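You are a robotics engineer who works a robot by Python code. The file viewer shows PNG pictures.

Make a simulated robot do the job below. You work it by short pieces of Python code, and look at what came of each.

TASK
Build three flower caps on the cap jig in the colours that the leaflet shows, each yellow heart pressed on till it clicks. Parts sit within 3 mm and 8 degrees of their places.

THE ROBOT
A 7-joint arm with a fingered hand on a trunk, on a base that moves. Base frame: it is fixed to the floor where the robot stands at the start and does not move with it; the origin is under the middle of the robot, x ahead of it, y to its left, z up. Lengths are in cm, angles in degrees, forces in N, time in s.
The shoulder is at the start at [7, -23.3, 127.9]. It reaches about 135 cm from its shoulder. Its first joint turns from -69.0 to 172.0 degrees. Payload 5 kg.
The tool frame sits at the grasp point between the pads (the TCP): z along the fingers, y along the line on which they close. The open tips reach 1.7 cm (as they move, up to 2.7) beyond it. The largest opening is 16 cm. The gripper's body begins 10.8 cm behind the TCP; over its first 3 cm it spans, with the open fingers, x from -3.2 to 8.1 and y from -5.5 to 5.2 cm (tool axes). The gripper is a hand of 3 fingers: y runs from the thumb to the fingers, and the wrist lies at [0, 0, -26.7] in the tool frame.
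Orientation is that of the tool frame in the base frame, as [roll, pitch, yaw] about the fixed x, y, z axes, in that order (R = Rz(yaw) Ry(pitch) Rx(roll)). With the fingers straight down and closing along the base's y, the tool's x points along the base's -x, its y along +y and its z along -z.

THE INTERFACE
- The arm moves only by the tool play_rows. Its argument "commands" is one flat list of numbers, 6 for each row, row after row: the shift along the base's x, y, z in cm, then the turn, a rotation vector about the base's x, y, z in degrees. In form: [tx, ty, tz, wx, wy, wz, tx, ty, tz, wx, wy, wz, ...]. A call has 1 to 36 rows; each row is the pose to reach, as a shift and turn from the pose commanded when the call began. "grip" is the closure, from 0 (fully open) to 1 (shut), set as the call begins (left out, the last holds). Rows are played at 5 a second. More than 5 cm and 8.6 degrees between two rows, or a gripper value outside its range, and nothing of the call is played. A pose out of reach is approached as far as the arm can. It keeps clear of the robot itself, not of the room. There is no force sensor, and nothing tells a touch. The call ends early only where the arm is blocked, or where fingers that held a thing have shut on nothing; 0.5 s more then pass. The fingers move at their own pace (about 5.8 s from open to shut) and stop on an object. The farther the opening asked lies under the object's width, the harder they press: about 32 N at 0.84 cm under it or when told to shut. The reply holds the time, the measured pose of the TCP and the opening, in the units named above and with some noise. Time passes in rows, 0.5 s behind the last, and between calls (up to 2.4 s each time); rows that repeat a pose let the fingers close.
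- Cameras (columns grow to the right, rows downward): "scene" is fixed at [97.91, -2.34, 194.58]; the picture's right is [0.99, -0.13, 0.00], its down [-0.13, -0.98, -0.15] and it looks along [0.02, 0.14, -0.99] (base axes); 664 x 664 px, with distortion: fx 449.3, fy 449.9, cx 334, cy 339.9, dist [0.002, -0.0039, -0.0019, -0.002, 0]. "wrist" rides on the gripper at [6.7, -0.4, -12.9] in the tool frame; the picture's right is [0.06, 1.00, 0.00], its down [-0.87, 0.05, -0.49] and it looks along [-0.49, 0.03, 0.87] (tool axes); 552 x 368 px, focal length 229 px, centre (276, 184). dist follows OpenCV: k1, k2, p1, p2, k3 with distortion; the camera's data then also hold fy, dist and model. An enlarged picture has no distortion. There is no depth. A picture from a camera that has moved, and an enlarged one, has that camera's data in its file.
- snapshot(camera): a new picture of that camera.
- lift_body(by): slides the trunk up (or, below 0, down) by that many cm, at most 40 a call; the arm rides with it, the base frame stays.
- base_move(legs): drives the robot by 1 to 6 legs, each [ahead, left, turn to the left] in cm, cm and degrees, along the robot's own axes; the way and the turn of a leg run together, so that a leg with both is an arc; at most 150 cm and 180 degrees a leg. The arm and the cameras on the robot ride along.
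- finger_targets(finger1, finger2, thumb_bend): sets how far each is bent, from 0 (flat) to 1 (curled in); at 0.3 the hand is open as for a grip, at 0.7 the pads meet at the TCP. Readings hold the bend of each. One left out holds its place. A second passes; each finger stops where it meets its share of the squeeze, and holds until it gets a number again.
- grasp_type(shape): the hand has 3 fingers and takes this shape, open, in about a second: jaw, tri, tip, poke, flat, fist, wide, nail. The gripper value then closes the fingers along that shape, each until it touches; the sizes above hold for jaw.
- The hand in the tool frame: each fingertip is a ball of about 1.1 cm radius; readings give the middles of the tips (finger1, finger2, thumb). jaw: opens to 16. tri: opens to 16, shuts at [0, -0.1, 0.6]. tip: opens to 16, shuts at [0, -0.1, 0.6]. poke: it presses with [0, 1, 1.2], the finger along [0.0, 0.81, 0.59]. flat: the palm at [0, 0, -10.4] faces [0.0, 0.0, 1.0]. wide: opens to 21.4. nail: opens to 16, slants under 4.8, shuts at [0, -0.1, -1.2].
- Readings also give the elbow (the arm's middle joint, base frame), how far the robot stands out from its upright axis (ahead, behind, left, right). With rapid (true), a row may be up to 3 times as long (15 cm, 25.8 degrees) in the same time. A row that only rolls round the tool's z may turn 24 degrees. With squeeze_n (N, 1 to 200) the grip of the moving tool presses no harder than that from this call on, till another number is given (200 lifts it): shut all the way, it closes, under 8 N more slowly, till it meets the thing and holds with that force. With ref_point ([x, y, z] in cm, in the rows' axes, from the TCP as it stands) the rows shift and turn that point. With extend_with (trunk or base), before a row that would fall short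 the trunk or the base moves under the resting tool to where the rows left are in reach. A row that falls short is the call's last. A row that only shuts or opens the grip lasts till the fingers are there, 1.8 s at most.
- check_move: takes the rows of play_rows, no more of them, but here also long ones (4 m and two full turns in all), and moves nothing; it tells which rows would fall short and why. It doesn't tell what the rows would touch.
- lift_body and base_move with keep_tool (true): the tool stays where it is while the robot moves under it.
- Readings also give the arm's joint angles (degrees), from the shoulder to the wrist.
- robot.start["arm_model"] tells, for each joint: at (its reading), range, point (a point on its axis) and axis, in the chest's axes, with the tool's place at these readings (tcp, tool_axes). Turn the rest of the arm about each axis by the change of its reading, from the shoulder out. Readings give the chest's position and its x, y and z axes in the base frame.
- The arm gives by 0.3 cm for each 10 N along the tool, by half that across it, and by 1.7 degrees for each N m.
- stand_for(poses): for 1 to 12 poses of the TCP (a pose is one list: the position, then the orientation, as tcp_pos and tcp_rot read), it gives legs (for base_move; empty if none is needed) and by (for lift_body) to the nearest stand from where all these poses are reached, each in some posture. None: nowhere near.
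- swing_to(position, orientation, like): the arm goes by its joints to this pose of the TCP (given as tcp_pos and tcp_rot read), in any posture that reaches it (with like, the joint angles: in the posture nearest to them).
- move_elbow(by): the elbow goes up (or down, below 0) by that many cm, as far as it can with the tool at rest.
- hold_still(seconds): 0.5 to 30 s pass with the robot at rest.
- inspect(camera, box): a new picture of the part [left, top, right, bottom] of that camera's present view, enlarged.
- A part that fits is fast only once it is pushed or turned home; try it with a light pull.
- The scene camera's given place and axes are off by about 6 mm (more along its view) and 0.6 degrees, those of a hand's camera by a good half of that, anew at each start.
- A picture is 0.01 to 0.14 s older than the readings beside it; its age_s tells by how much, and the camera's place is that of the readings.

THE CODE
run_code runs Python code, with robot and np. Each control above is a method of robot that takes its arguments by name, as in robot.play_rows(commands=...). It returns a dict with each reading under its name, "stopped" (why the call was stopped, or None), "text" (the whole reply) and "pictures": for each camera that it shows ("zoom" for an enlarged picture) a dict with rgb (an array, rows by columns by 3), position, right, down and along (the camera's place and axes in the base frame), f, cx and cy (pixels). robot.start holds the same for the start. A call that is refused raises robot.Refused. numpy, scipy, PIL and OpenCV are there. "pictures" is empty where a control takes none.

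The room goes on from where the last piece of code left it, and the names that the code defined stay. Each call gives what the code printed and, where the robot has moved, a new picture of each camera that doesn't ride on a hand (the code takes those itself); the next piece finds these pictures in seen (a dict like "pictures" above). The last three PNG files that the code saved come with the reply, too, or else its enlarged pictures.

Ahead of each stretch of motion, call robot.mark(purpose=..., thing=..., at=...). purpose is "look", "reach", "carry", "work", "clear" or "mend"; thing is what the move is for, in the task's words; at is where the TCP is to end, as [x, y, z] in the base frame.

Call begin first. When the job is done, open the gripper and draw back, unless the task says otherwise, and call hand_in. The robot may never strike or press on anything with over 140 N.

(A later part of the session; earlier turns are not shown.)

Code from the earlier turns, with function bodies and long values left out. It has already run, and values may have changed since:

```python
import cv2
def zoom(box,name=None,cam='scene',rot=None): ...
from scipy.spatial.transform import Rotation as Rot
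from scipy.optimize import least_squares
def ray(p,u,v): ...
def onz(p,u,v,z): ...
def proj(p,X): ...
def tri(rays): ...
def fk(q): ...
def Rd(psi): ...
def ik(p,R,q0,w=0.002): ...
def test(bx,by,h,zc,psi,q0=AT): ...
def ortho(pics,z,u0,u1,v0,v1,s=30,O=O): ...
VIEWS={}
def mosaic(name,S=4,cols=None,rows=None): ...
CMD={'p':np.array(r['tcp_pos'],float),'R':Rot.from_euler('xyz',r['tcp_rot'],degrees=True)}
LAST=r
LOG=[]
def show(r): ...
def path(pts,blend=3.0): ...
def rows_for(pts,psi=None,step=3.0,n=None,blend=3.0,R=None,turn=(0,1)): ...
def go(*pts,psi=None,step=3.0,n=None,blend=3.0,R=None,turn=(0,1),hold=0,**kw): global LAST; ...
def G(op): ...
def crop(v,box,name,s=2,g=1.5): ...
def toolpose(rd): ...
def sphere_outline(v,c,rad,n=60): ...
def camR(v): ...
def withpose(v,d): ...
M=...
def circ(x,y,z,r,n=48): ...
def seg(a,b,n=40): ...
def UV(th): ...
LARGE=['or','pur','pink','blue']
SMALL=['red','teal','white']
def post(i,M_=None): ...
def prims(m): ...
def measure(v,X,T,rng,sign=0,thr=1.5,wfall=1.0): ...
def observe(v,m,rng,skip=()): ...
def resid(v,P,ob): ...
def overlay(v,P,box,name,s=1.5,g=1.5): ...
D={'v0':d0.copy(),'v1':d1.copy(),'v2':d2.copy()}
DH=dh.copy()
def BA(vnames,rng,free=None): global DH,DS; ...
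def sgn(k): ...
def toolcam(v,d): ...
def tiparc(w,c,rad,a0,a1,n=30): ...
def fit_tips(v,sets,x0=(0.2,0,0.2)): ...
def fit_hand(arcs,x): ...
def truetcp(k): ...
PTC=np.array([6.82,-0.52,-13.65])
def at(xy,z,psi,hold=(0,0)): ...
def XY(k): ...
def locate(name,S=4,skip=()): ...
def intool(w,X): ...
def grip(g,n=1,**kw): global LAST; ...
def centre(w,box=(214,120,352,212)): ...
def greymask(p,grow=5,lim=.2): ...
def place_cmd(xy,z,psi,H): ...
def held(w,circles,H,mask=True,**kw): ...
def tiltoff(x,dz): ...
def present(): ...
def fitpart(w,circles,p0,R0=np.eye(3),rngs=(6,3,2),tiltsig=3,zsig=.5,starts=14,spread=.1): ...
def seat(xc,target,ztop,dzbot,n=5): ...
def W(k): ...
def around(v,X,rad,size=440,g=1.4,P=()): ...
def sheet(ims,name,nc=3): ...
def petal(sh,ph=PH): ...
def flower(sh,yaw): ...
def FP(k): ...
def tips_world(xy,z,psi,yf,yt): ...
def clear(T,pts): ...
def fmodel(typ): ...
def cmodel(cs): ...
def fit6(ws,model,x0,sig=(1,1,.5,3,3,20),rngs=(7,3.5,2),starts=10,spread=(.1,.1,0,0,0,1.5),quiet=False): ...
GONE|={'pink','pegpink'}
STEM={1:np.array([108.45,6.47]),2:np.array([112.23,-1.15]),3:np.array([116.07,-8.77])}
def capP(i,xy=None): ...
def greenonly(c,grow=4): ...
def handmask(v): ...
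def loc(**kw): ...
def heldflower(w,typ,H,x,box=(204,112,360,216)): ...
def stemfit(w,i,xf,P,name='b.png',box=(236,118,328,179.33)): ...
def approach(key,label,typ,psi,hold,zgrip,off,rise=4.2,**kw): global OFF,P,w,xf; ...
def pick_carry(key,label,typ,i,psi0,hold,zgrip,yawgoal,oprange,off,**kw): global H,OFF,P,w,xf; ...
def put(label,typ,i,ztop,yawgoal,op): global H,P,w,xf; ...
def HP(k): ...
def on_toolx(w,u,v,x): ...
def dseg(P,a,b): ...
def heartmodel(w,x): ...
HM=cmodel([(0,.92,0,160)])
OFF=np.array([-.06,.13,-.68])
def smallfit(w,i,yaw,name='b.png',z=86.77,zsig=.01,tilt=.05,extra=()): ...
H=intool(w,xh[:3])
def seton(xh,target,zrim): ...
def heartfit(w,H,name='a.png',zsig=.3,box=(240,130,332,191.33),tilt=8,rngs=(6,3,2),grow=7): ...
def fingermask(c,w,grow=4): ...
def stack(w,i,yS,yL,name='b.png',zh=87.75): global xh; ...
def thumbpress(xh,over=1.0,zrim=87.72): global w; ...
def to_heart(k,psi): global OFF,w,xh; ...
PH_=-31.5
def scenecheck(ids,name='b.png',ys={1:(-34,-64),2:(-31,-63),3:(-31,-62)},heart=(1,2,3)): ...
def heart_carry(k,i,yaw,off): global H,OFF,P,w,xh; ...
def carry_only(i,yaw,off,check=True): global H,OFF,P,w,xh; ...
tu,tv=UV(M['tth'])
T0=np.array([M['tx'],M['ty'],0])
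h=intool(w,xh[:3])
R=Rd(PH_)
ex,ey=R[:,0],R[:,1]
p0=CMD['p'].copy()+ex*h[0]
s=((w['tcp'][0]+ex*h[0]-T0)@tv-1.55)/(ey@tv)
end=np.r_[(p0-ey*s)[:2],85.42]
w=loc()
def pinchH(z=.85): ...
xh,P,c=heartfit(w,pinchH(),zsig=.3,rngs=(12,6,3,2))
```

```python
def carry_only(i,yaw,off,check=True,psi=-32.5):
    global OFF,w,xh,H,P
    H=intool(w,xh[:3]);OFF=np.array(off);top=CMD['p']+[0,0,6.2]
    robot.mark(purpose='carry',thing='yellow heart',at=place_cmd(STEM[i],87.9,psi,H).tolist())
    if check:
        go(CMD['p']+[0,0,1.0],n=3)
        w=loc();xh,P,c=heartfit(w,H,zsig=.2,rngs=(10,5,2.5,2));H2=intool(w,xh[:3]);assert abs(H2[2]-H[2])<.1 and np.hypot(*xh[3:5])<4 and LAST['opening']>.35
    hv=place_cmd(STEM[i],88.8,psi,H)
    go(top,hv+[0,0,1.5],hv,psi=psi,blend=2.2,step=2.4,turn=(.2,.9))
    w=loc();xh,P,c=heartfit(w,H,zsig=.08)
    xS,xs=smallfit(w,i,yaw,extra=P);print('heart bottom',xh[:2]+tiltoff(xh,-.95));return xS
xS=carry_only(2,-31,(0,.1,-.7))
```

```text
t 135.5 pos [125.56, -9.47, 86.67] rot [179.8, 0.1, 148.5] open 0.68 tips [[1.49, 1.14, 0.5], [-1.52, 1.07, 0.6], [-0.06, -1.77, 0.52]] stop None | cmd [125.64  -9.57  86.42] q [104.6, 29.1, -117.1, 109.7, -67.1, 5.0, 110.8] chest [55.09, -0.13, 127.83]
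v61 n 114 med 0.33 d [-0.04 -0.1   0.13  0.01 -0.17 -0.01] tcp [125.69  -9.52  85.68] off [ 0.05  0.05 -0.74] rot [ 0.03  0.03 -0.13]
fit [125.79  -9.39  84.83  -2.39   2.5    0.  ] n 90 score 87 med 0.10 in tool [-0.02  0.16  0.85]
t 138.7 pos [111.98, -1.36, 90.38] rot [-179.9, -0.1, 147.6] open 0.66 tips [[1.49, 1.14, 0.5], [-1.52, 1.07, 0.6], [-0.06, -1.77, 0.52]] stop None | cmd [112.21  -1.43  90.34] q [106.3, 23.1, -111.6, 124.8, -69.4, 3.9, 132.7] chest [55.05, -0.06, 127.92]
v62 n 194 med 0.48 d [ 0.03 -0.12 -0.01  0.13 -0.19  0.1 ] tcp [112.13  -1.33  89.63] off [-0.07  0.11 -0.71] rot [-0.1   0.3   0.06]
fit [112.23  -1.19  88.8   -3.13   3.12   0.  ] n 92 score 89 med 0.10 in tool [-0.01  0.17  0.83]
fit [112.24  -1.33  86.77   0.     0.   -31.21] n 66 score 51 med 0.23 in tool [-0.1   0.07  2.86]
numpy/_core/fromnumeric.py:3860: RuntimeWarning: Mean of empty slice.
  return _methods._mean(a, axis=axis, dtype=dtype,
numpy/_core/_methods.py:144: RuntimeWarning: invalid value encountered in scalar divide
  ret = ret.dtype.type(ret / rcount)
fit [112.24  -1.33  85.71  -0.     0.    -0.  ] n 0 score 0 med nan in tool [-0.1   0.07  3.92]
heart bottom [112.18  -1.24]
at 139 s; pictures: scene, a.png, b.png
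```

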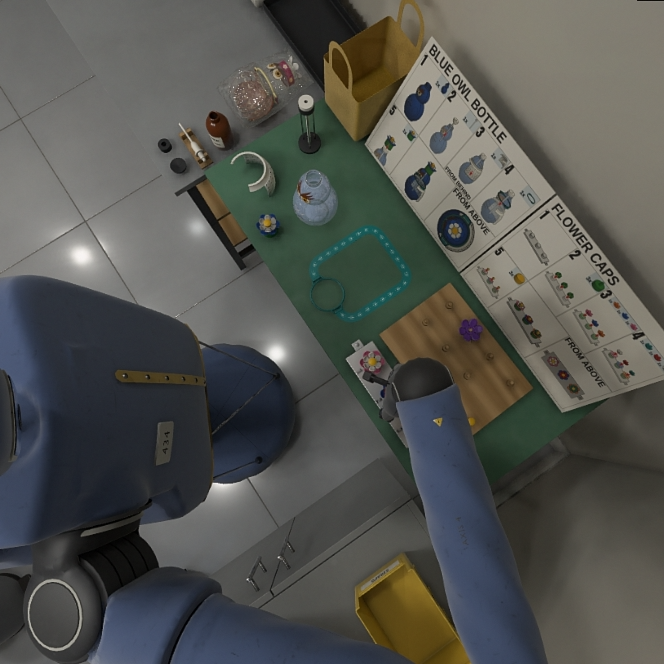

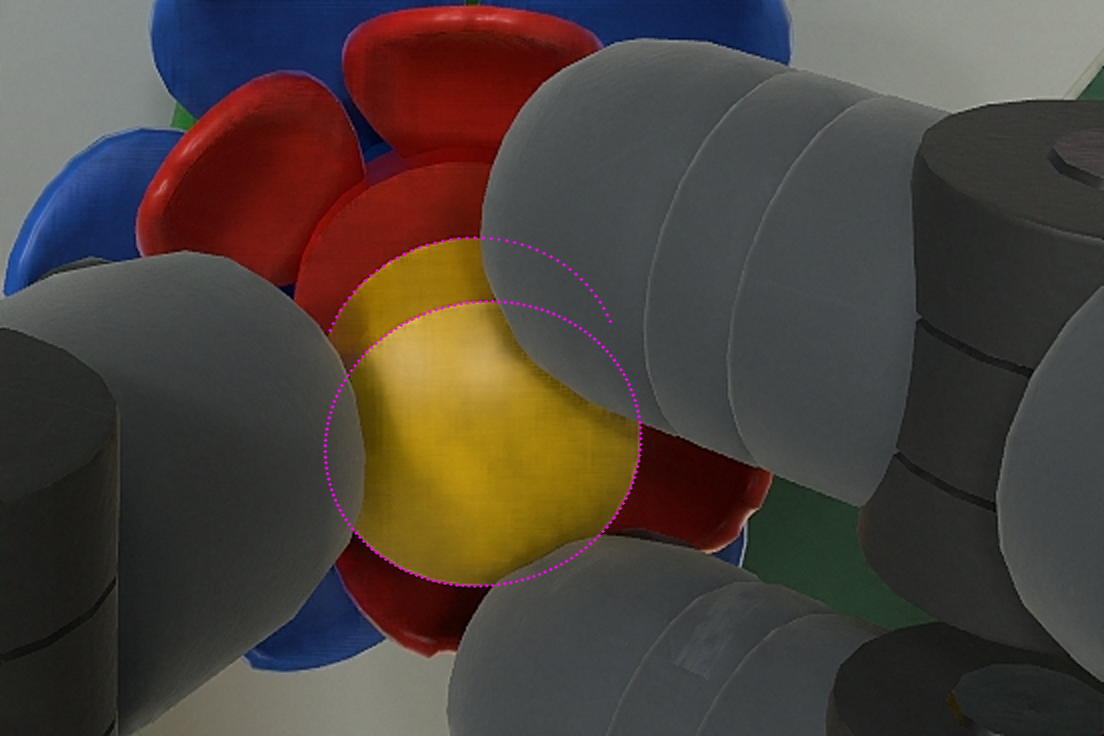

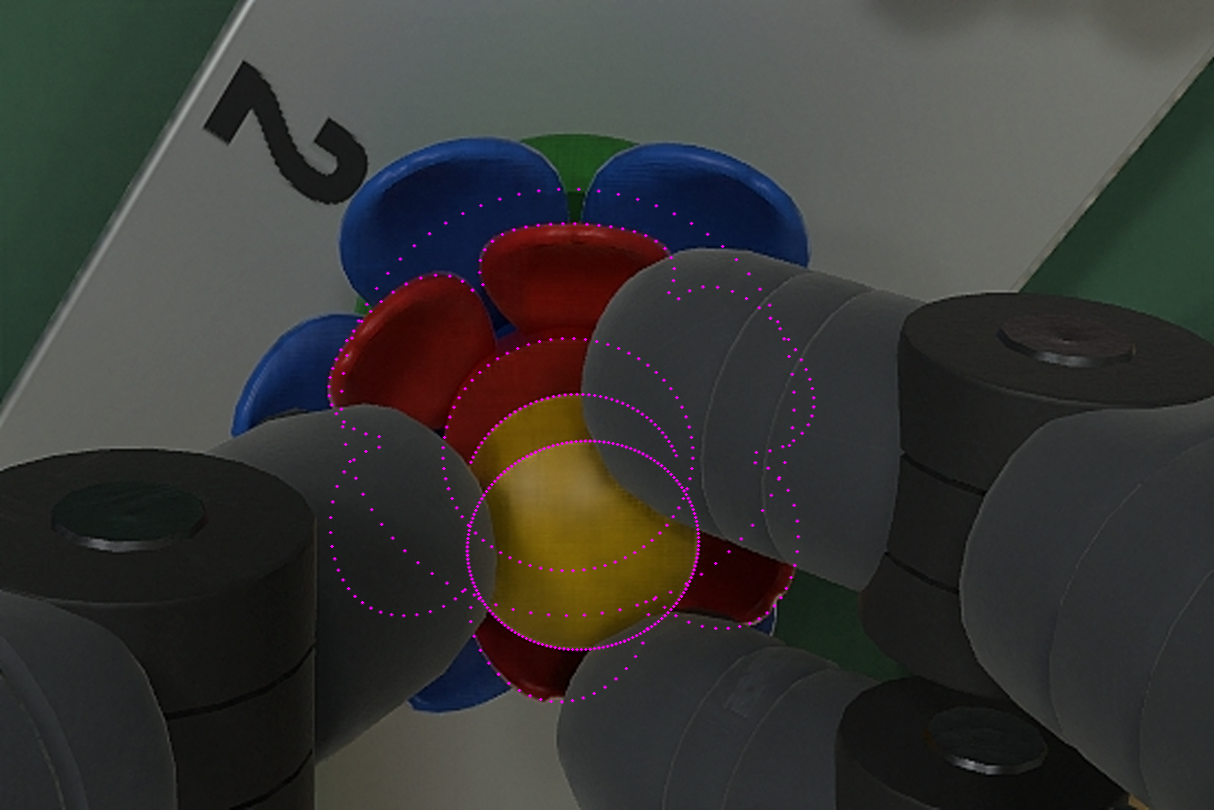

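```python
import warnings;warnings.filterwarnings('ignore')
H=intool(w,xh[:3])
seton(xh,[112.24,-1.31],88.0)
w=loc();xh,P,c=heartfit(w,H,zsig=.2)
xS,xs=smallfit(w,2,-31,extra=P)
```

```text
t 139.7 pos [112.04, -1.47, 89.66] rot [-179.9, -0.1, 147.6] open 0.69 tips [[1.49, 1.14, 0.5], [-1.48, 0.96, 0.61], [-0.06, -1.77, 0.52]] stop None | cmd [112.27  -1.5   89.54] q [105.7, 23.1, -111.9, 124.5, -69.3, 3.2, 132.3] chest [55.05, -0.06, 127.92]
v63 n 174 med 0.37 d [-0.01 -0.08  0.02  0.06 -0.18  0.12] tcp [112.24  -1.38  88.85] off [-0.03  0.13 -0.69] rot [-0.1   0.26 -0.03]
fit [112.32  -1.26  88.02  -2.15   1.85  -0.  ] n 89 score 86 med 0.09 in tool [-0.01  0.15  0.83]
fit [112.28  -1.25  86.77   0.01   0.   -31.64] n 60 score 48 med 0.33 in tool [0.02 0.13 2.08]
fit [112.3   -1.27  85.71   0.     0.    -0.  ] n 1 score 1 med 0.01 in tool [-0.01  0.14  3.14]
at 140 s; pictures: scene, a.png, b.png
```

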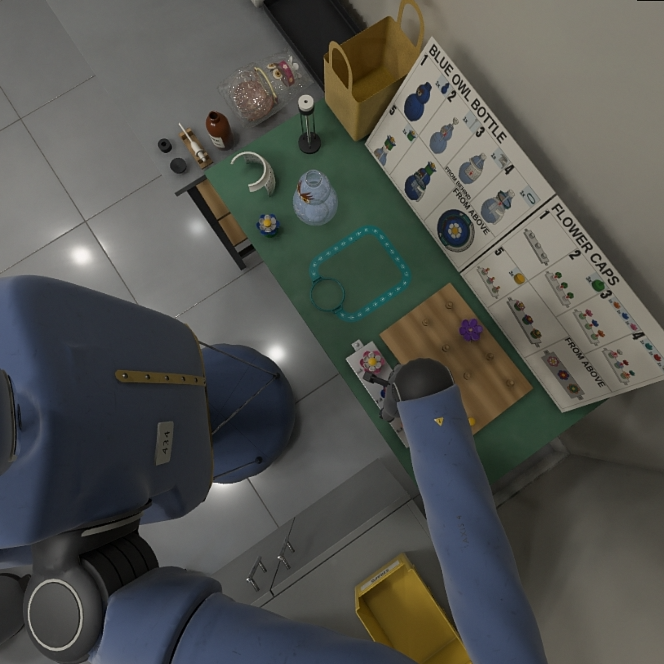

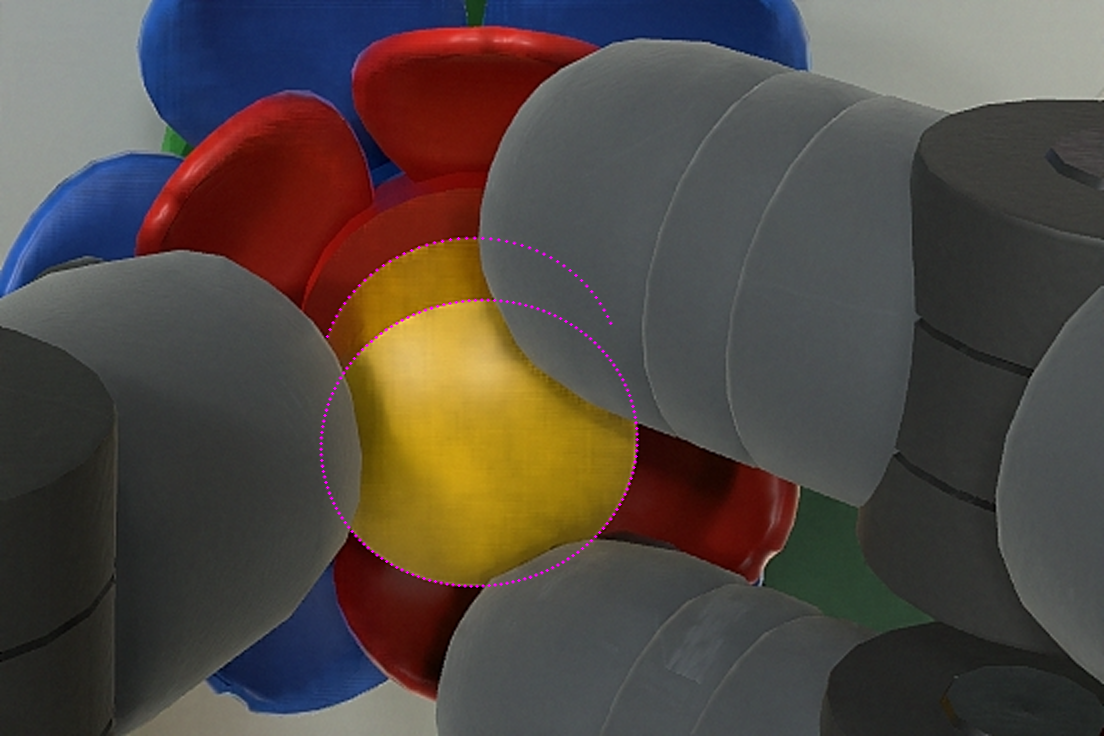

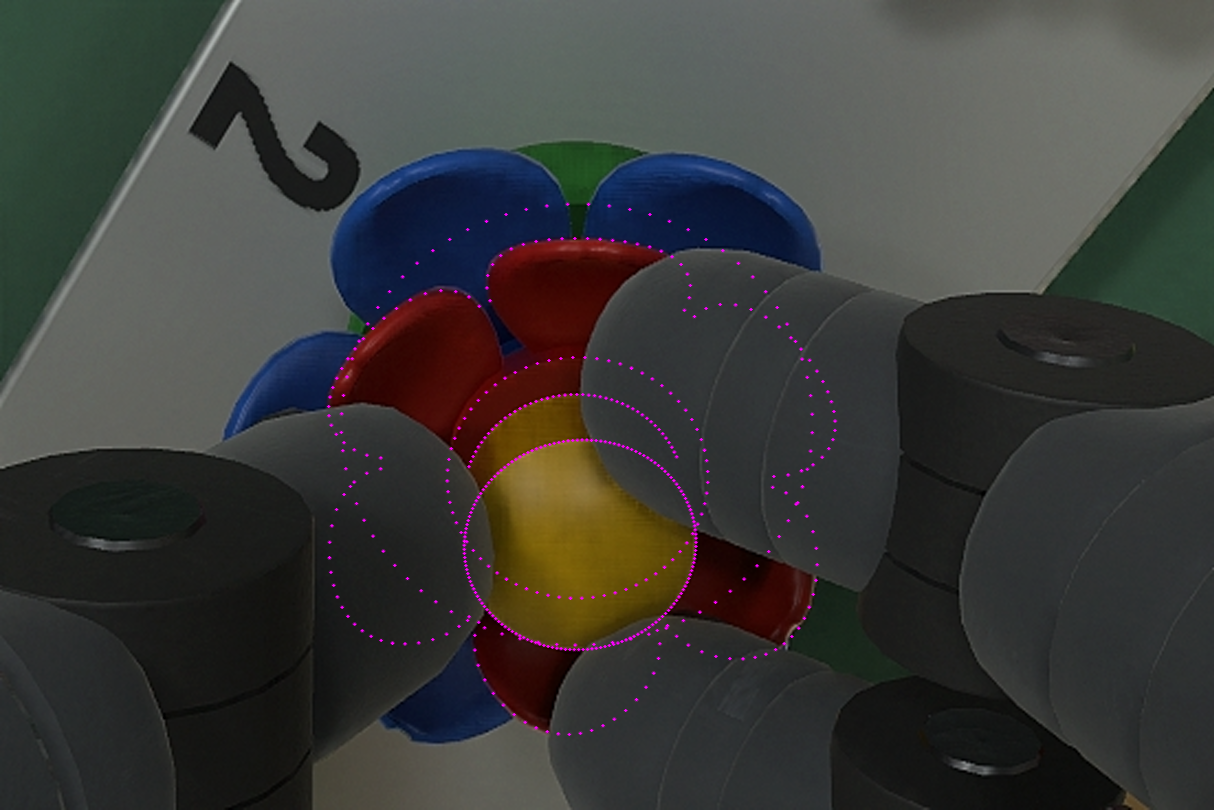

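```python
def letgo():
    global LAST
    robot.mark(purpose='clear',thing='yellow heart',at=(CMD['p']+[0,0,.6]).tolist())
    r=robot.play_rows(commands=[v for z in (0,.06,.25,.48,.6) for v in (0,0,z,0,0,0)],grip=G(2.5));CMD['p']=CMD['p']+[0,0,.6]
    LAST=r;LOG.append((CMD['p'].copy(),CMD['R'],{k:v for k,v in r.items() if k!='pictures'}));show(r)
letgo();w=loc();xh,xS,xL=stack(w,2,-31,-60.5,zh=87.8)
```

```text
t 141.9 pos [112.04, -1.44, 90.22] rot [-179.9, -0.1, 147.6] open 2.28 tips [[1.5, 2.31, 0.71], [-1.51, 2.32, 0.64], [-0.05, -2.4, 0.53]] stop None | cmd [112.27  -1.5   90.14] q [106.1, 23.2, -111.6, 124.6, -69.5, 3.7, 132.4] chest [55.05, -0.06, 127.92]
v64 n 186 med 0.40 d [-0.01 -0.07 -0.03  0.08 -0.09  0.07] tcp [112.24  -1.34  89.42] off [-0.03  0.16 -0.72] rot [-0.11  0.32  0.08]
fit [112.29  -1.2   87.9    0.03   0.25  -0.  ] n 206 score 200 med 0.10 in tool [0.03 0.15 1.52]
fit [112.26  -1.18  86.81  -0.14   0.46 -33.69] n 281 score 208 med 0.34 in tool [0.06 0.15 2.62]
fit [112.3   -1.22  86.2    0.23  -0.17 -60.81] n 82 score 58 med 0.40 in tool [-0.    0.15  3.23]
rim over hub: by size 1.10, by parallax 1.17
at 142 s; pictures: scene, a.png, b.png
```

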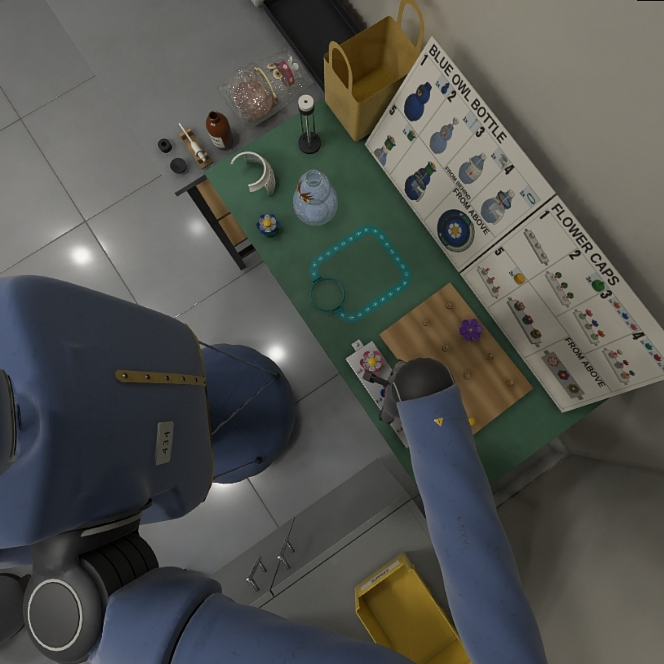

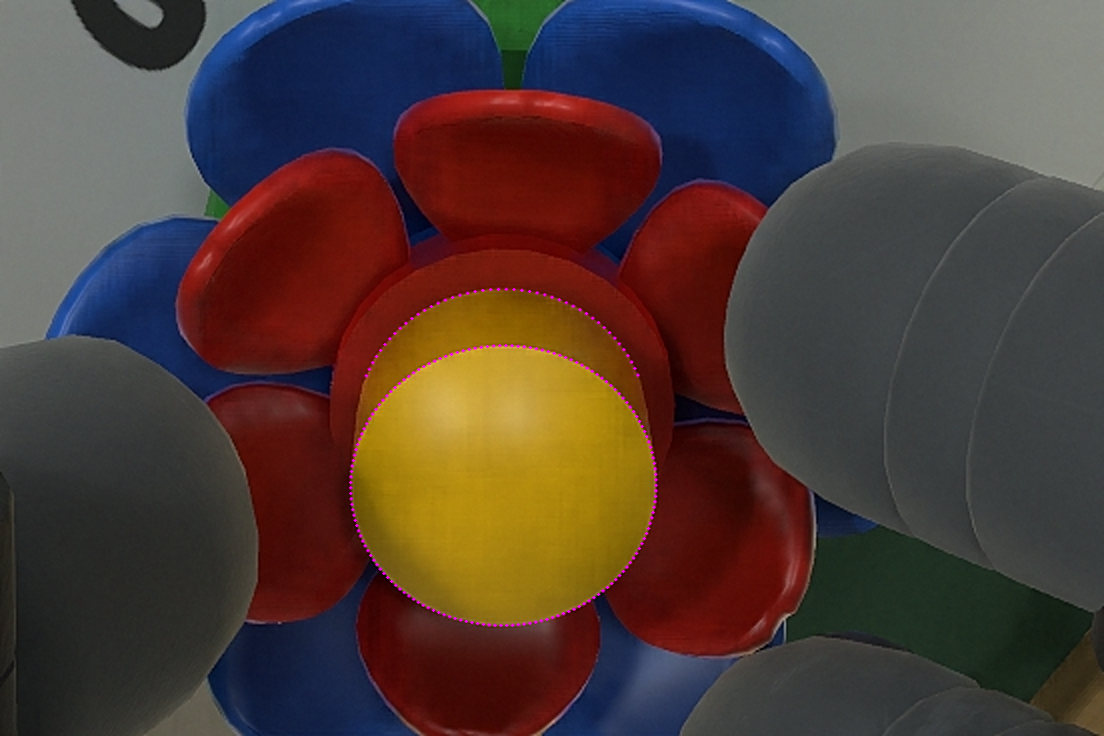

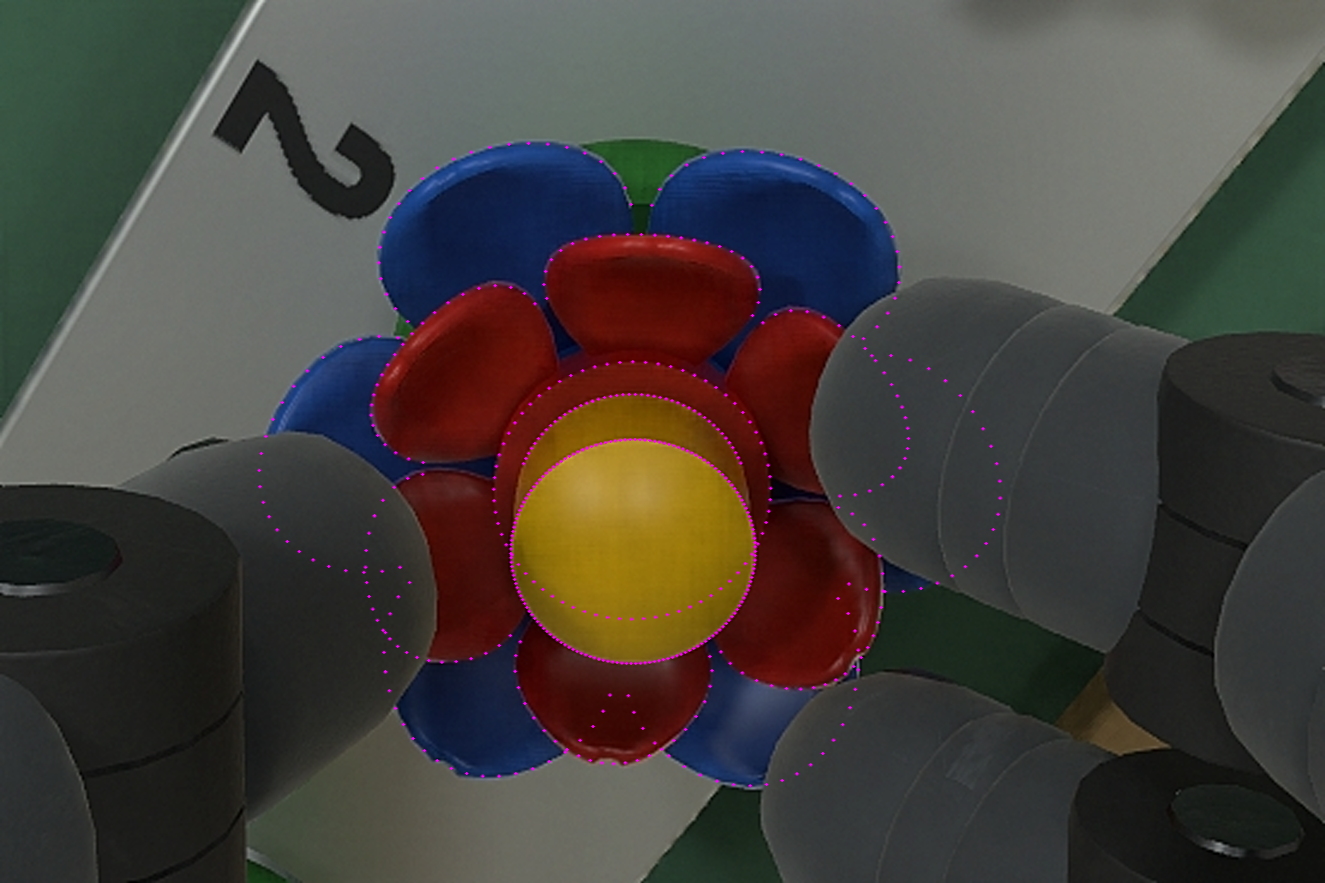

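```python
STEM[2]=xh[:2].copy()
pc=thumbpress(xh)
def under_thumb(w,i,yS):
    c=centre(w,(200,112,292,173.33));c['mask']=fingermask(c,w,8)
    xh,P=fit6(c,heartmodel(w,np.r_[STEM[i],87.72]),[*STEM[i],87.72,0,0,0],sig=(1,1,.01,.1,.1,.01),rngs=(12,6,3,2),starts=20)
    m=c['mask'].astype(np.uint8);q=np.vstack([proj(c,circ(xh[0],xh[1],xh[2]+dz,.99)[0]) for dz in (0,-.95)]).astype(np.int32);cv2.fillConvexPoly(m,cv2.convexHull(q),1);c['mask']=m>0
    xS,PS_=fit6(c,fmodel('S')[:2],[*xh[:2],86.77,0,0,yS],sig=(1,1,.01,1,1,20),starts=14,spread=(.06,.06,0,0,0,2))
    o=w['position'];d=xh[:3]-o;t=((xS[:2]-o[:2])@d[:2])/(d[:2]@d[:2]);print('rim over hub by parallax %.2f'%((o+t*d)[2]-xS[2]))
    overlay(c,P+PS_,[0,0,552,368],'a.png',2,1.4)
under_thumb(w,2,-33.7)
```

```text
t 144.3 pos [113.29, 0.54, 90.3] rot [-178.6, 0.0, 147.5] open 2.64 tips [[1.5, 2.31, 0.71], [-1.51, 2.32, 0.64], [-0.04, -2.5, 0.38]] stop None | cmd [113.57   0.6   89.35] q [106.0, 20.3, -111.4, 120.9, -70.1, 5.8, 131.8] chest [54.75, 0.02, 127.95]
v65 n 202 med 0.23 d [ 0.09 -0.05 -0.07  0.16 -0.   -0.04] tcp [113.57   0.63  89.69] off [-0.01  0.03  0.35] rot [-1.19  1.1   0.12]
contact cmd [113.57   0.6   90.35] thumb [112.25  -1.51  89.38]
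fit [112.36  -1.2   87.72   0.02   0.     0.  ] n 109 score 66 med 0.38 in tool [ 0.03 -2.13  2.03]
fit [112.33  -1.21  86.78  -0.11  -0.06 -33.48] n 131 score 92 med 0.35 in tool [ 0.05 -2.13  2.98]
rim over hub by parallax 0.99
at 144 s; pictures: scene, c.png, a.png
```

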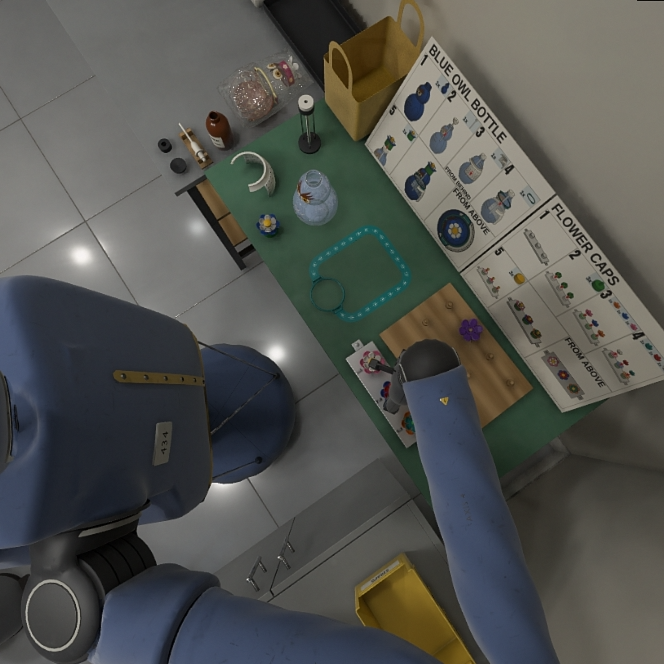

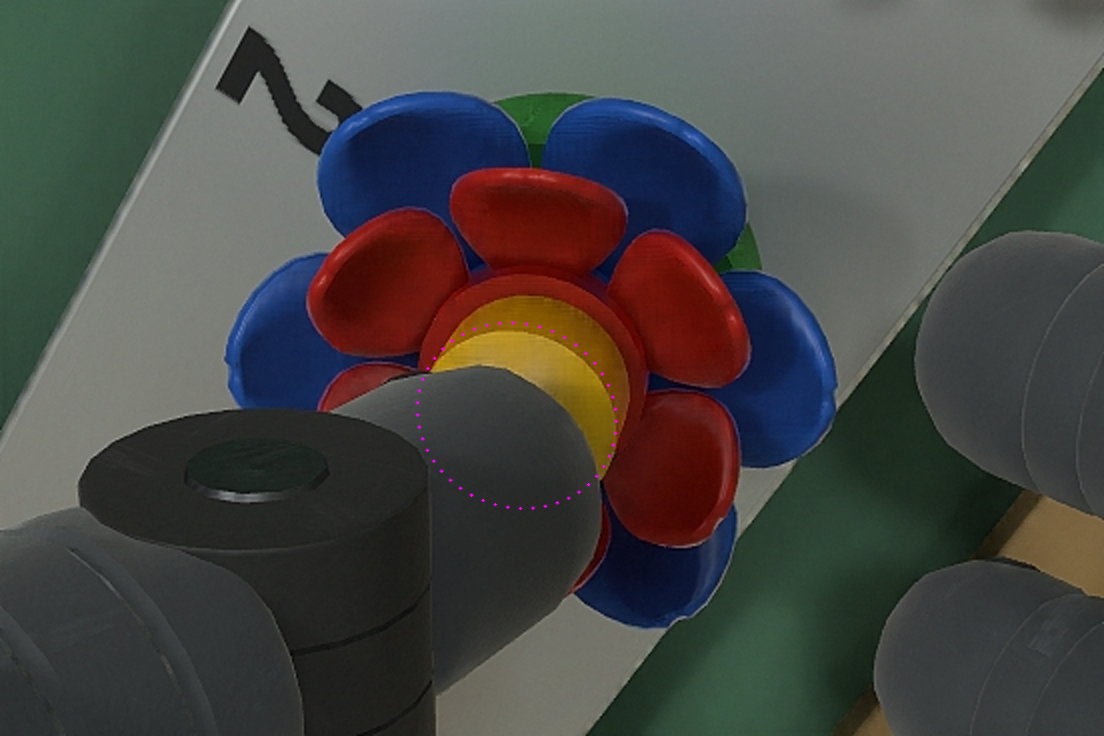

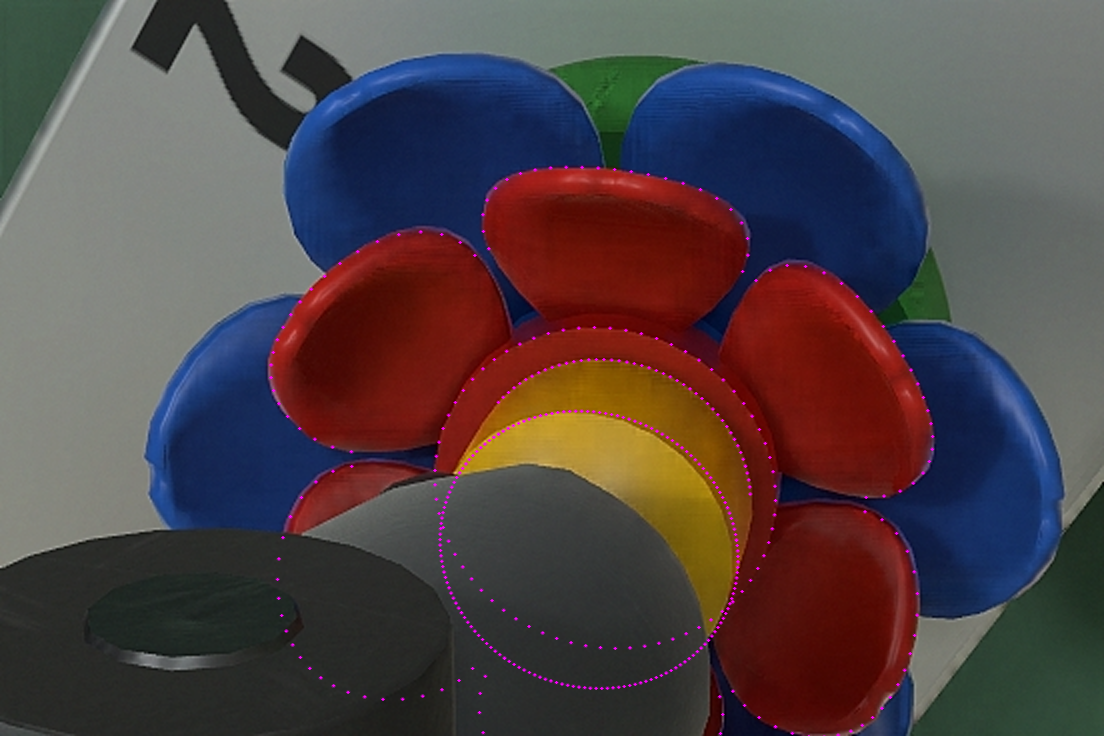

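```python
PH_=28.8;OFF=np.array([0,.12,-.68]);tgt=at(XY('h3'),84.73,PH_,(-.05,1.15))
robot.mark(purpose='reach',thing='yellow heart',at=tgt.tolist())
go(CMD['p']+[0,0,3.4],tgt+[0,0,5.6],tgt+[0,0,2.0],psi=PH_,blend=1.5,n=16,turn=(.12,.95),grip=G(3.4))
w=loc();c=centre(w)
xh,P=fit6(c,HM,[*XY('h3'),83.96,0,0,0],sig=(1,1,.02,.1,.1,.01))
overlay(w,present()+P,[0,0,2208,1472],'a.png',.55)
scenecheck([1,2,3],ys={1:(-35,-65),2:(-33.5,-61),3:(-31,-62)},heart=(1,2))
```

```text
t 148.0 pos [130.59, -11.64, 87.39] rot [179.8, 0.0, -151.2] open 3.35 tips [[1.42, 2.74, 0.69], [-1.56, 2.84, 0.66], [-0.05, -2.85, 0.52]] stop None | cmd [130.81 -11.83  87.41] q [108.2, 27.7, -122.6, 103.4, -63.1, 10.0, 45.6] chest [54.95, -0.14, 127.81]
v66 n 72 med 0.14 d [-0.06 -0.11 -0.09  0.08 -0.04  0.07] tcp [130.7  -11.44  86.95] off [-0.12  0.39 -0.46] rot [ 0.2   0.03 -0.19]
fit [130.02 -10.53  83.96   0.02  -0.01  -0.  ] n 121 score 74 med 0.48 in tool [0.16 1.1  3.  ]
flower 1 post [108.45   6.43]
fit [108.46   6.48  86.24  -0.53  -0.64 -64.94] n 141 score 109 med 0.25 in tool 
fit [108.46   6.47  86.77  -0.46   0.29 -35.01] n 214 score 184 med 0.15 in tool 
fit [108.48   6.49  87.72  -0.    -0.     0.  ] n 40 score 36 med 0.12 in tool 
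flower 2 post [112.28  -1.19]
fit [112.25  -1.29  86.24   0.11   0.48 -60.31] n 142 score 126 med 0.18 in tool 
fit [112.23  -1.27  86.77   0.06   0.29 -33.3 ] n 211 score 184 med 0.16 in tool 
fit [112.27  -1.25  87.72   0.    -0.    -0.  ] n 40 score 38 med 0.09 in tool 
flower 3 post [116.1  -8.8]
fit [116.1   -8.82  86.24   0.62   0.67 -60.53] n 140 score 125 med 0.16 in tool 
fit [116.08  -8.83  86.77   0.44   0.47 -30.98] n 214 score 192 med 0.14 in tool
at 148 s; pictures: scene, a.png, b.png
```

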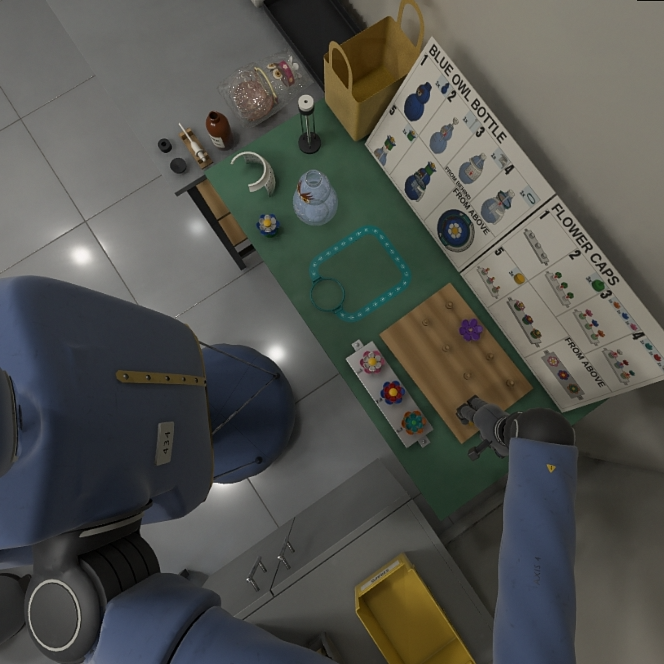

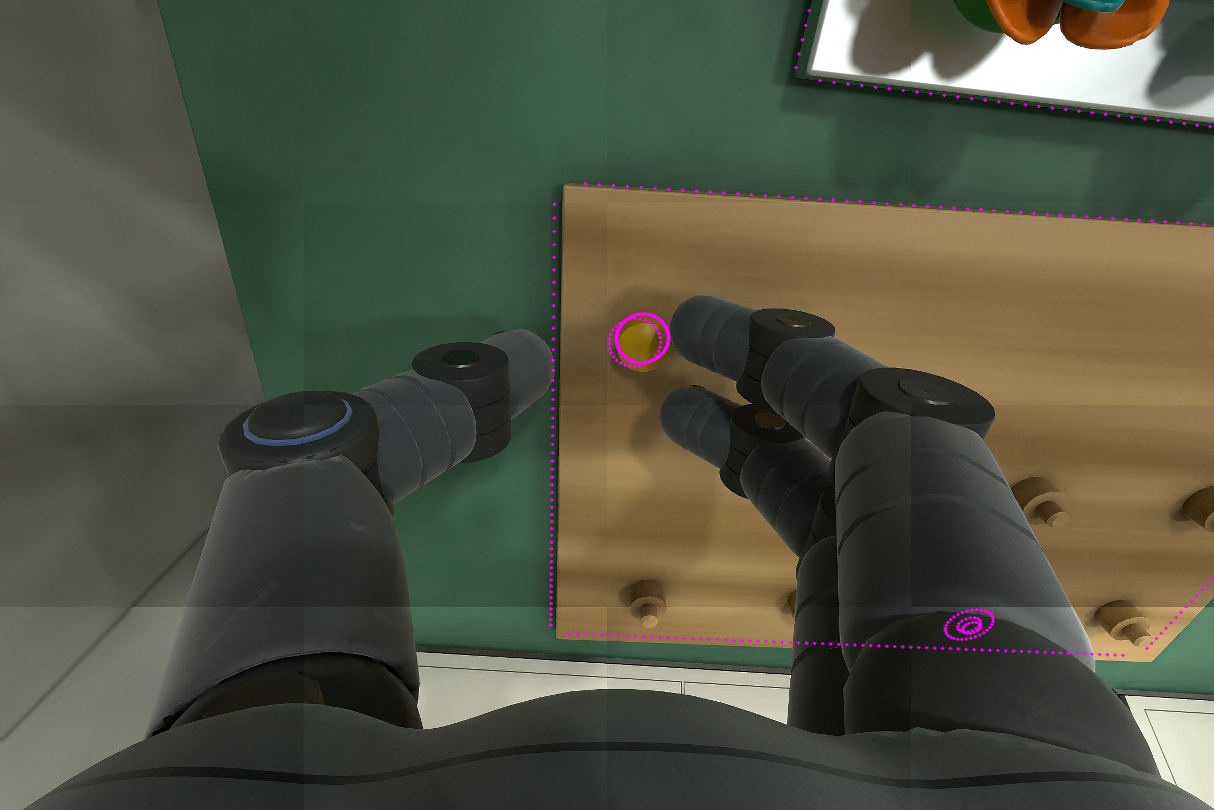

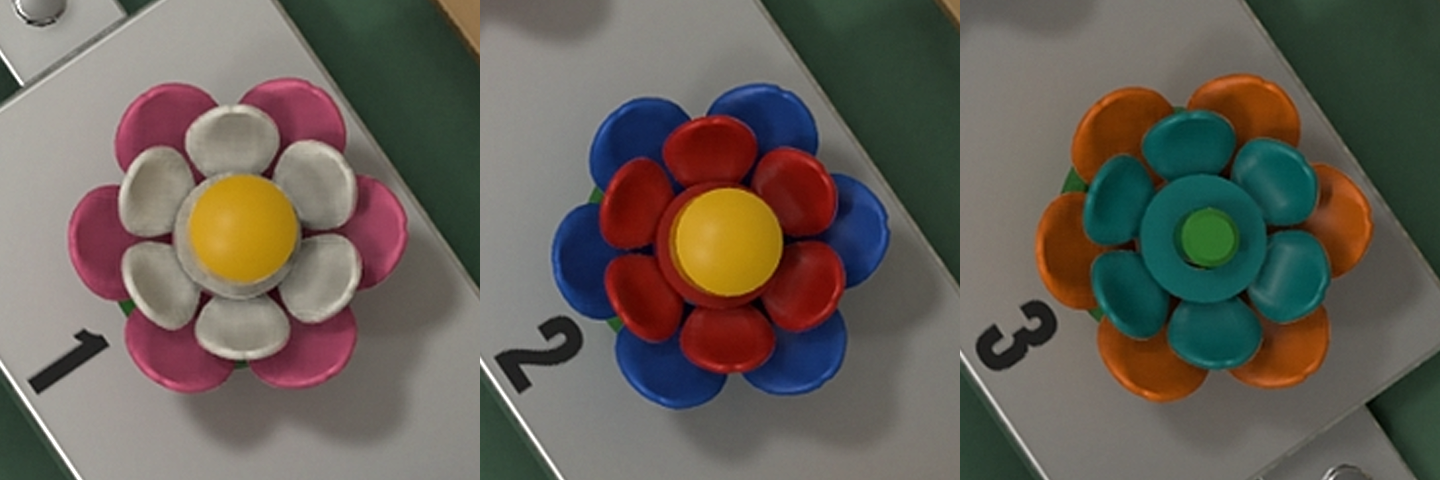

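```python
def locate(name,S=4,skip=()):
    v=mosaic(name,S);v['fl']=v['rgb'].astype(np.float32);handmask(v);v['rd']=LOG[-1][2];v['cmd']=(CMD['p'].copy(),CMD['R']);v['skip']=tuple(GONE-{'peg'+k for k in LARGE+SMALL})+tuple(skip)
    P=prims(M);dc=np.r_[camR(v).T@(CMD['p']+[0,.13,-.7]+CMD['R'].apply(PTC)-v['position'])-DH[:3],0,0,0];rs=np.random.RandomState(1);best=None
    for d in [np.zeros(6),dc]+[dc/2+np.r_[rs.randn(3)*.12,0,0,0] for _ in range(8)]:
        for rng in (10,5,2.5,2):
            ob=observe(withpose(v,DH+d),M,rng,v['skip']);c=rng/4
            if not ob: break
            def f(y):
                r=resid(withpose(v,DH+y),P,ob);return np.r_[np.sign(r)*np.sqrt(np.log1p((r/c)**2))*c/1.5,y/[.15,.15,.15,.1,.1,.1]]
            d=least_squares(f,d).x
        if not ob: continue
        r=resid(withpose(v,DH+d),P,ob);sc=np.exp(-.5*(r/.8)**2).sum()
        if best is None or sc>best[0]: best=(sc,d,r)
    sc,d,r=best;D[name]=d;p,R=truetcp(name);v['tcp']=(p,R)
    print(name,'n',len(r),'med %.2f'%np.median(abs(r)),'d',d,'tcp',p,'off',p-CMD['p'],'rot',np.degrees((Rot.from_matrix(R)*CMD['R'].inv()).as_rotvec()))
    return withpose(v,DH+d)
w=loc();xh,P,c=heartfit(w,intool(w,[*XY('h3'),83.96]),zsig=.05,tilt=.5,box=(238,110,330,171.33))
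overlay(w,present()+P,[0,0,2208,1472],'b.png',.55)
```

```text
v67 n 199 med 0.22 d [-0.31 -0.32  0.14  0.08 -0.14  0.05] tcp [130.79 -11.71  86.65] off [-0.02  0.12 -0.76] rot [ 0.12 -0.02 -0.23]
fit [130.28 -10.67  83.98   0.04   0.03   0.  ] n 206 score 195 med 0.11 in tool [-0.05  1.15  2.68]
at 148 s; pictures: a.png, b.png
```

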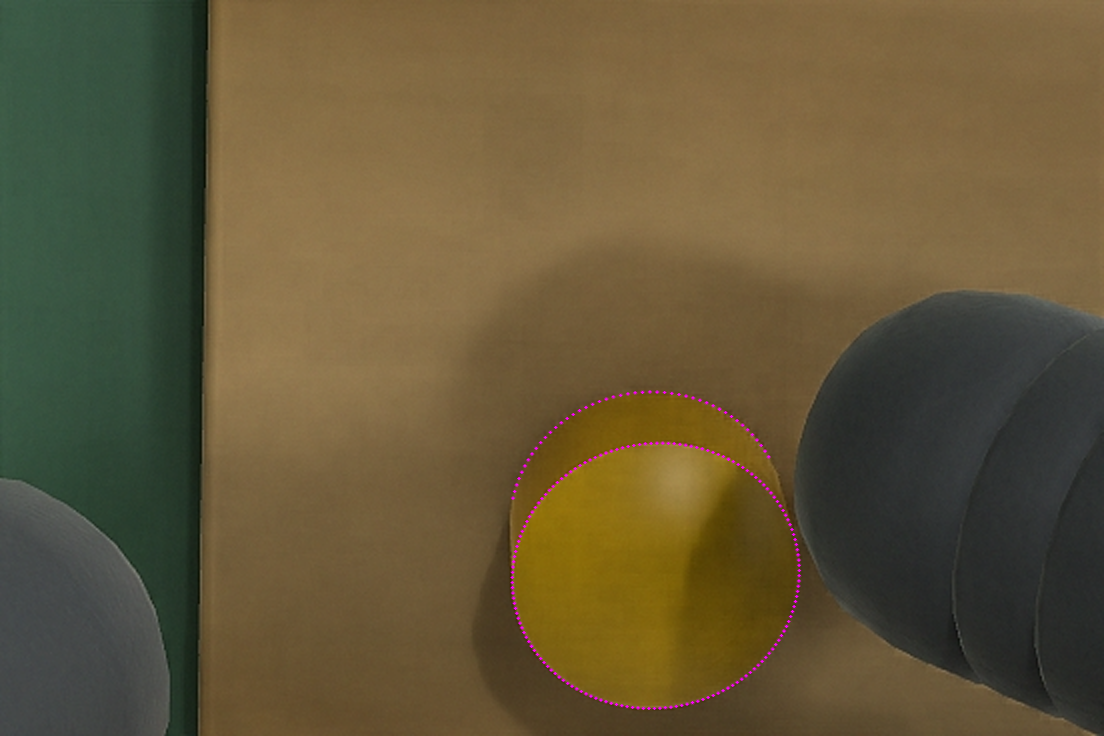

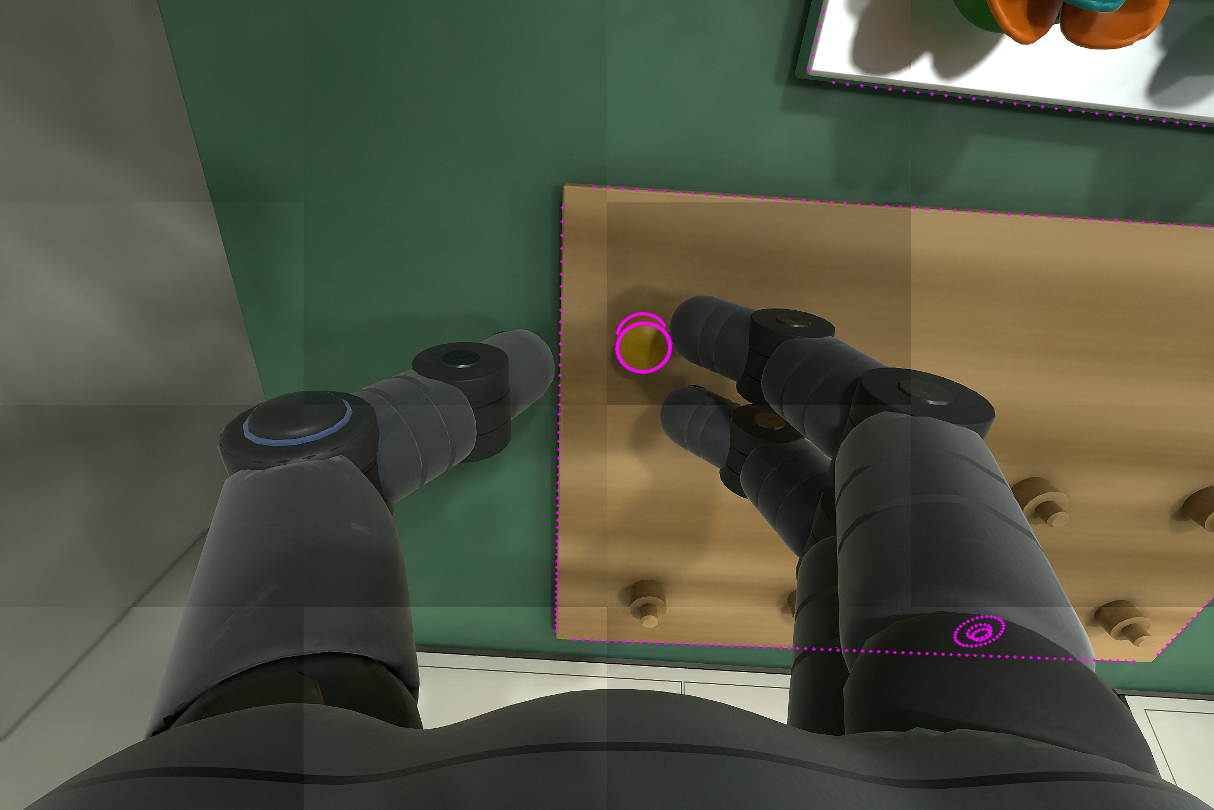

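```python
go(CMD['p']+[0,0,-1.97],n=4)
r=grip(1,n=2,squeeze_n=4.5);GONE.add('h3')
w=loc();xh,P,c=heartfit(w,pinchH(),zsig=.3,rngs=(12,6,3,2))
assert intool(w,xh[:3])[2]<.88 and .55<r['opening']<1.1 and np.hypot(*xh[3:5])<3
STEM[3]=np.array([116.1,-8.81])
xS=carry_only(3,-31,(.02,.13,-.72),psi=27.7)
```

```text
t 149.1 pos [130.65, -11.76, 85.66] rot [179.7, 0.1, -151.2] open 3.34 tips [[1.47, 2.68, 0.57], [-1.46, 2.66, 0.73], [-0.05, -2.85, 0.52]] stop None | cmd [130.81 -11.83  85.44] q [106.7, 27.6, -122.8, 102.8, -62.4, 8.9, 45.3] chest [55.0, -0.08, 127.86]
t 151.2 pos [130.73, -11.71, 85.63] rot [179.8, 0.3, -151.3] open 0.44 tips [[1.53, 1.15, 0.62], [-1.51, 1.31, 0.6], [-0.02, -1.57, 0.6]] stop None | cmd [130.81 -11.83  85.44] q [106.8, 27.6, -122.8, 102.8, -62.4, 8.8, 45.3] chest [55.03, -0.08, 127.85]
v68 n 154 med 0.17 d [-0.21 -0.11 -0.04 -0.01  0.01  0.07] tcp [130.82 -11.73  84.87] off [ 0.01  0.09 -0.57] rot [ 0.18 -0.14 -0.28]
fit [130.73 -11.46  83.98   0.11   0.09  -0.  ] n 81 score 79 med 0.10 in tool [-0.05  0.28  0.89]
Traceback (most recent call last):
  File "code74", line 5, in <module>
    assert intool(w,xh[:3])[2]<.88 and .55<r['opening']<1.1 and np.hypot(*xh[3:5])<3
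           ^^^^^^^^^^^^^^^^^^^^^^^^^^^^^^^^^^^^^^^^^^^^^^^^^^^^^^^^^^^^^^^^^^^^^^^^^
AssertionError
at 151 s; pictures: scene, a.png
```

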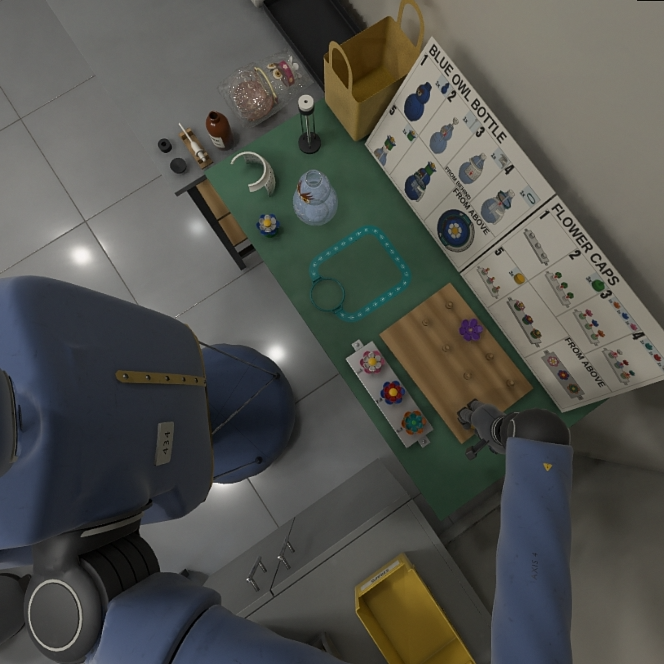

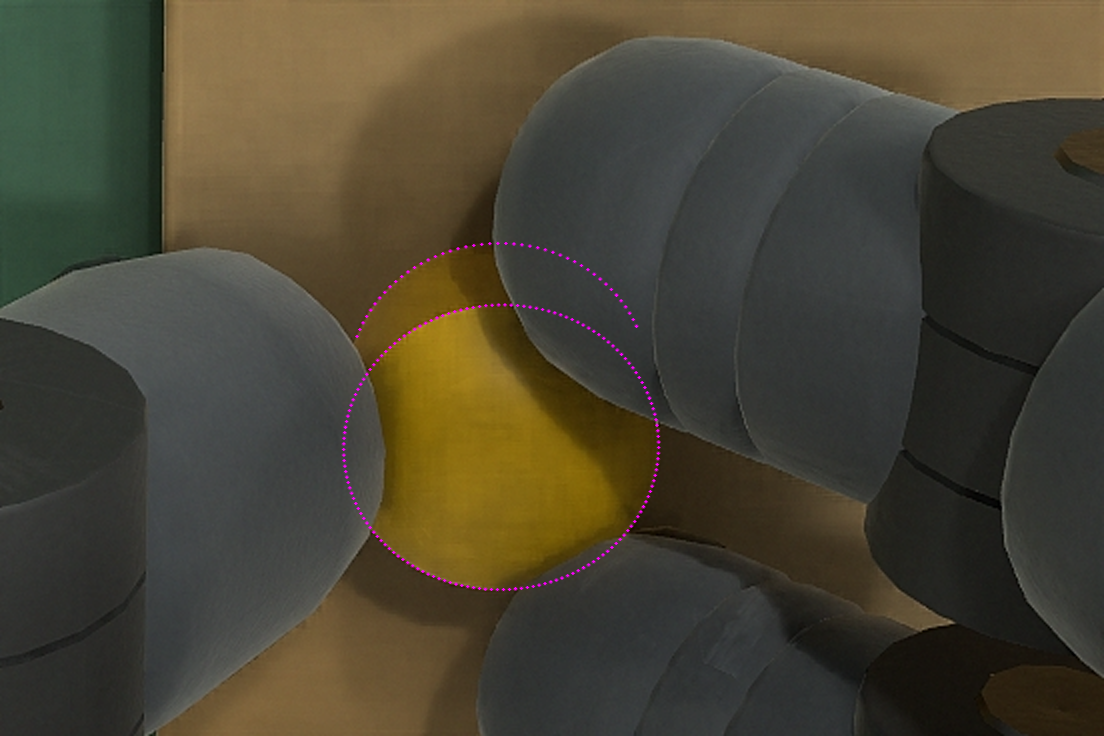

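```python
STEM[3]=np.array([116.1,-8.81])
xS=carry_only(3,-31,(.02,.13,-.72),psi=27.7)
```

```text
t 152.1 pos [130.44, -11.78, 86.53] rot [179.8, 0.2, -151.2] open 0.43 tips [[1.53, 1.15, 0.62], [-1.51, 1.31, 0.6], [-0.02, -1.5, 0.47]] stop None | cmd [130.81 -11.83  86.44] q [107.9, 27.5, -123.3, 103.4, -62.3, 9.6, 45.7] chest [54.94, 0.02, 127.86]
v69 n 162 med 0.12 d [-0.18 -0.13  0.03  0.01 -0.05 -0.03] tcp [130.7  -11.77  85.74] off [-0.11  0.06 -0.7 ] rot [ 0.14 -0.07 -0.21]
fit [130.6  -11.48  84.84  -0.     0.06   0.  ] n 74 score 69 med 0.13 in tool [-0.05  0.29  0.9 ]
t 155.1 pos [115.76, -9.11, 90.54] rot [179.9, 0.2, -152.4] open 0.49 tips [[1.52, 1.1, 0.56], [-1.51, 1.31, 0.6], [-0.02, -1.5, 0.47]] stop None | cmd [116.16  -9.21  90.41] q [111.1, 29.9, -119.1, 123.5, -65.0, 5.2, 63.4] chest [55.02, -0.24, 128.03]
v70 n 168 med 0.32 d [-0.2  -0.05  0.1   0.08 -0.02  0.02] tcp [116.13  -9.08  89.71] off [-0.03  0.13 -0.7 ] rot [ 0.03  0.01 -0.24]
fit [116.04  -8.8   88.83   1.33  -1.11   0.  ] n 73 score 71 med 0.10 in tool [-0.04  0.29  0.88]
fit [116.06  -8.87  86.77  -0.     0.01 -30.69] n 66 score 49 med 0.33 in tool [-0.04  0.21  2.94]
fit [116.03  -8.88  85.71   0.    -0.     0.  ] n 2 score 2 med 0.07 in tool [-0.01  0.21  4.  ]
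heart bottom [116.05  -8.78]
at 155 s; pictures: scene, a.png, b.png
```

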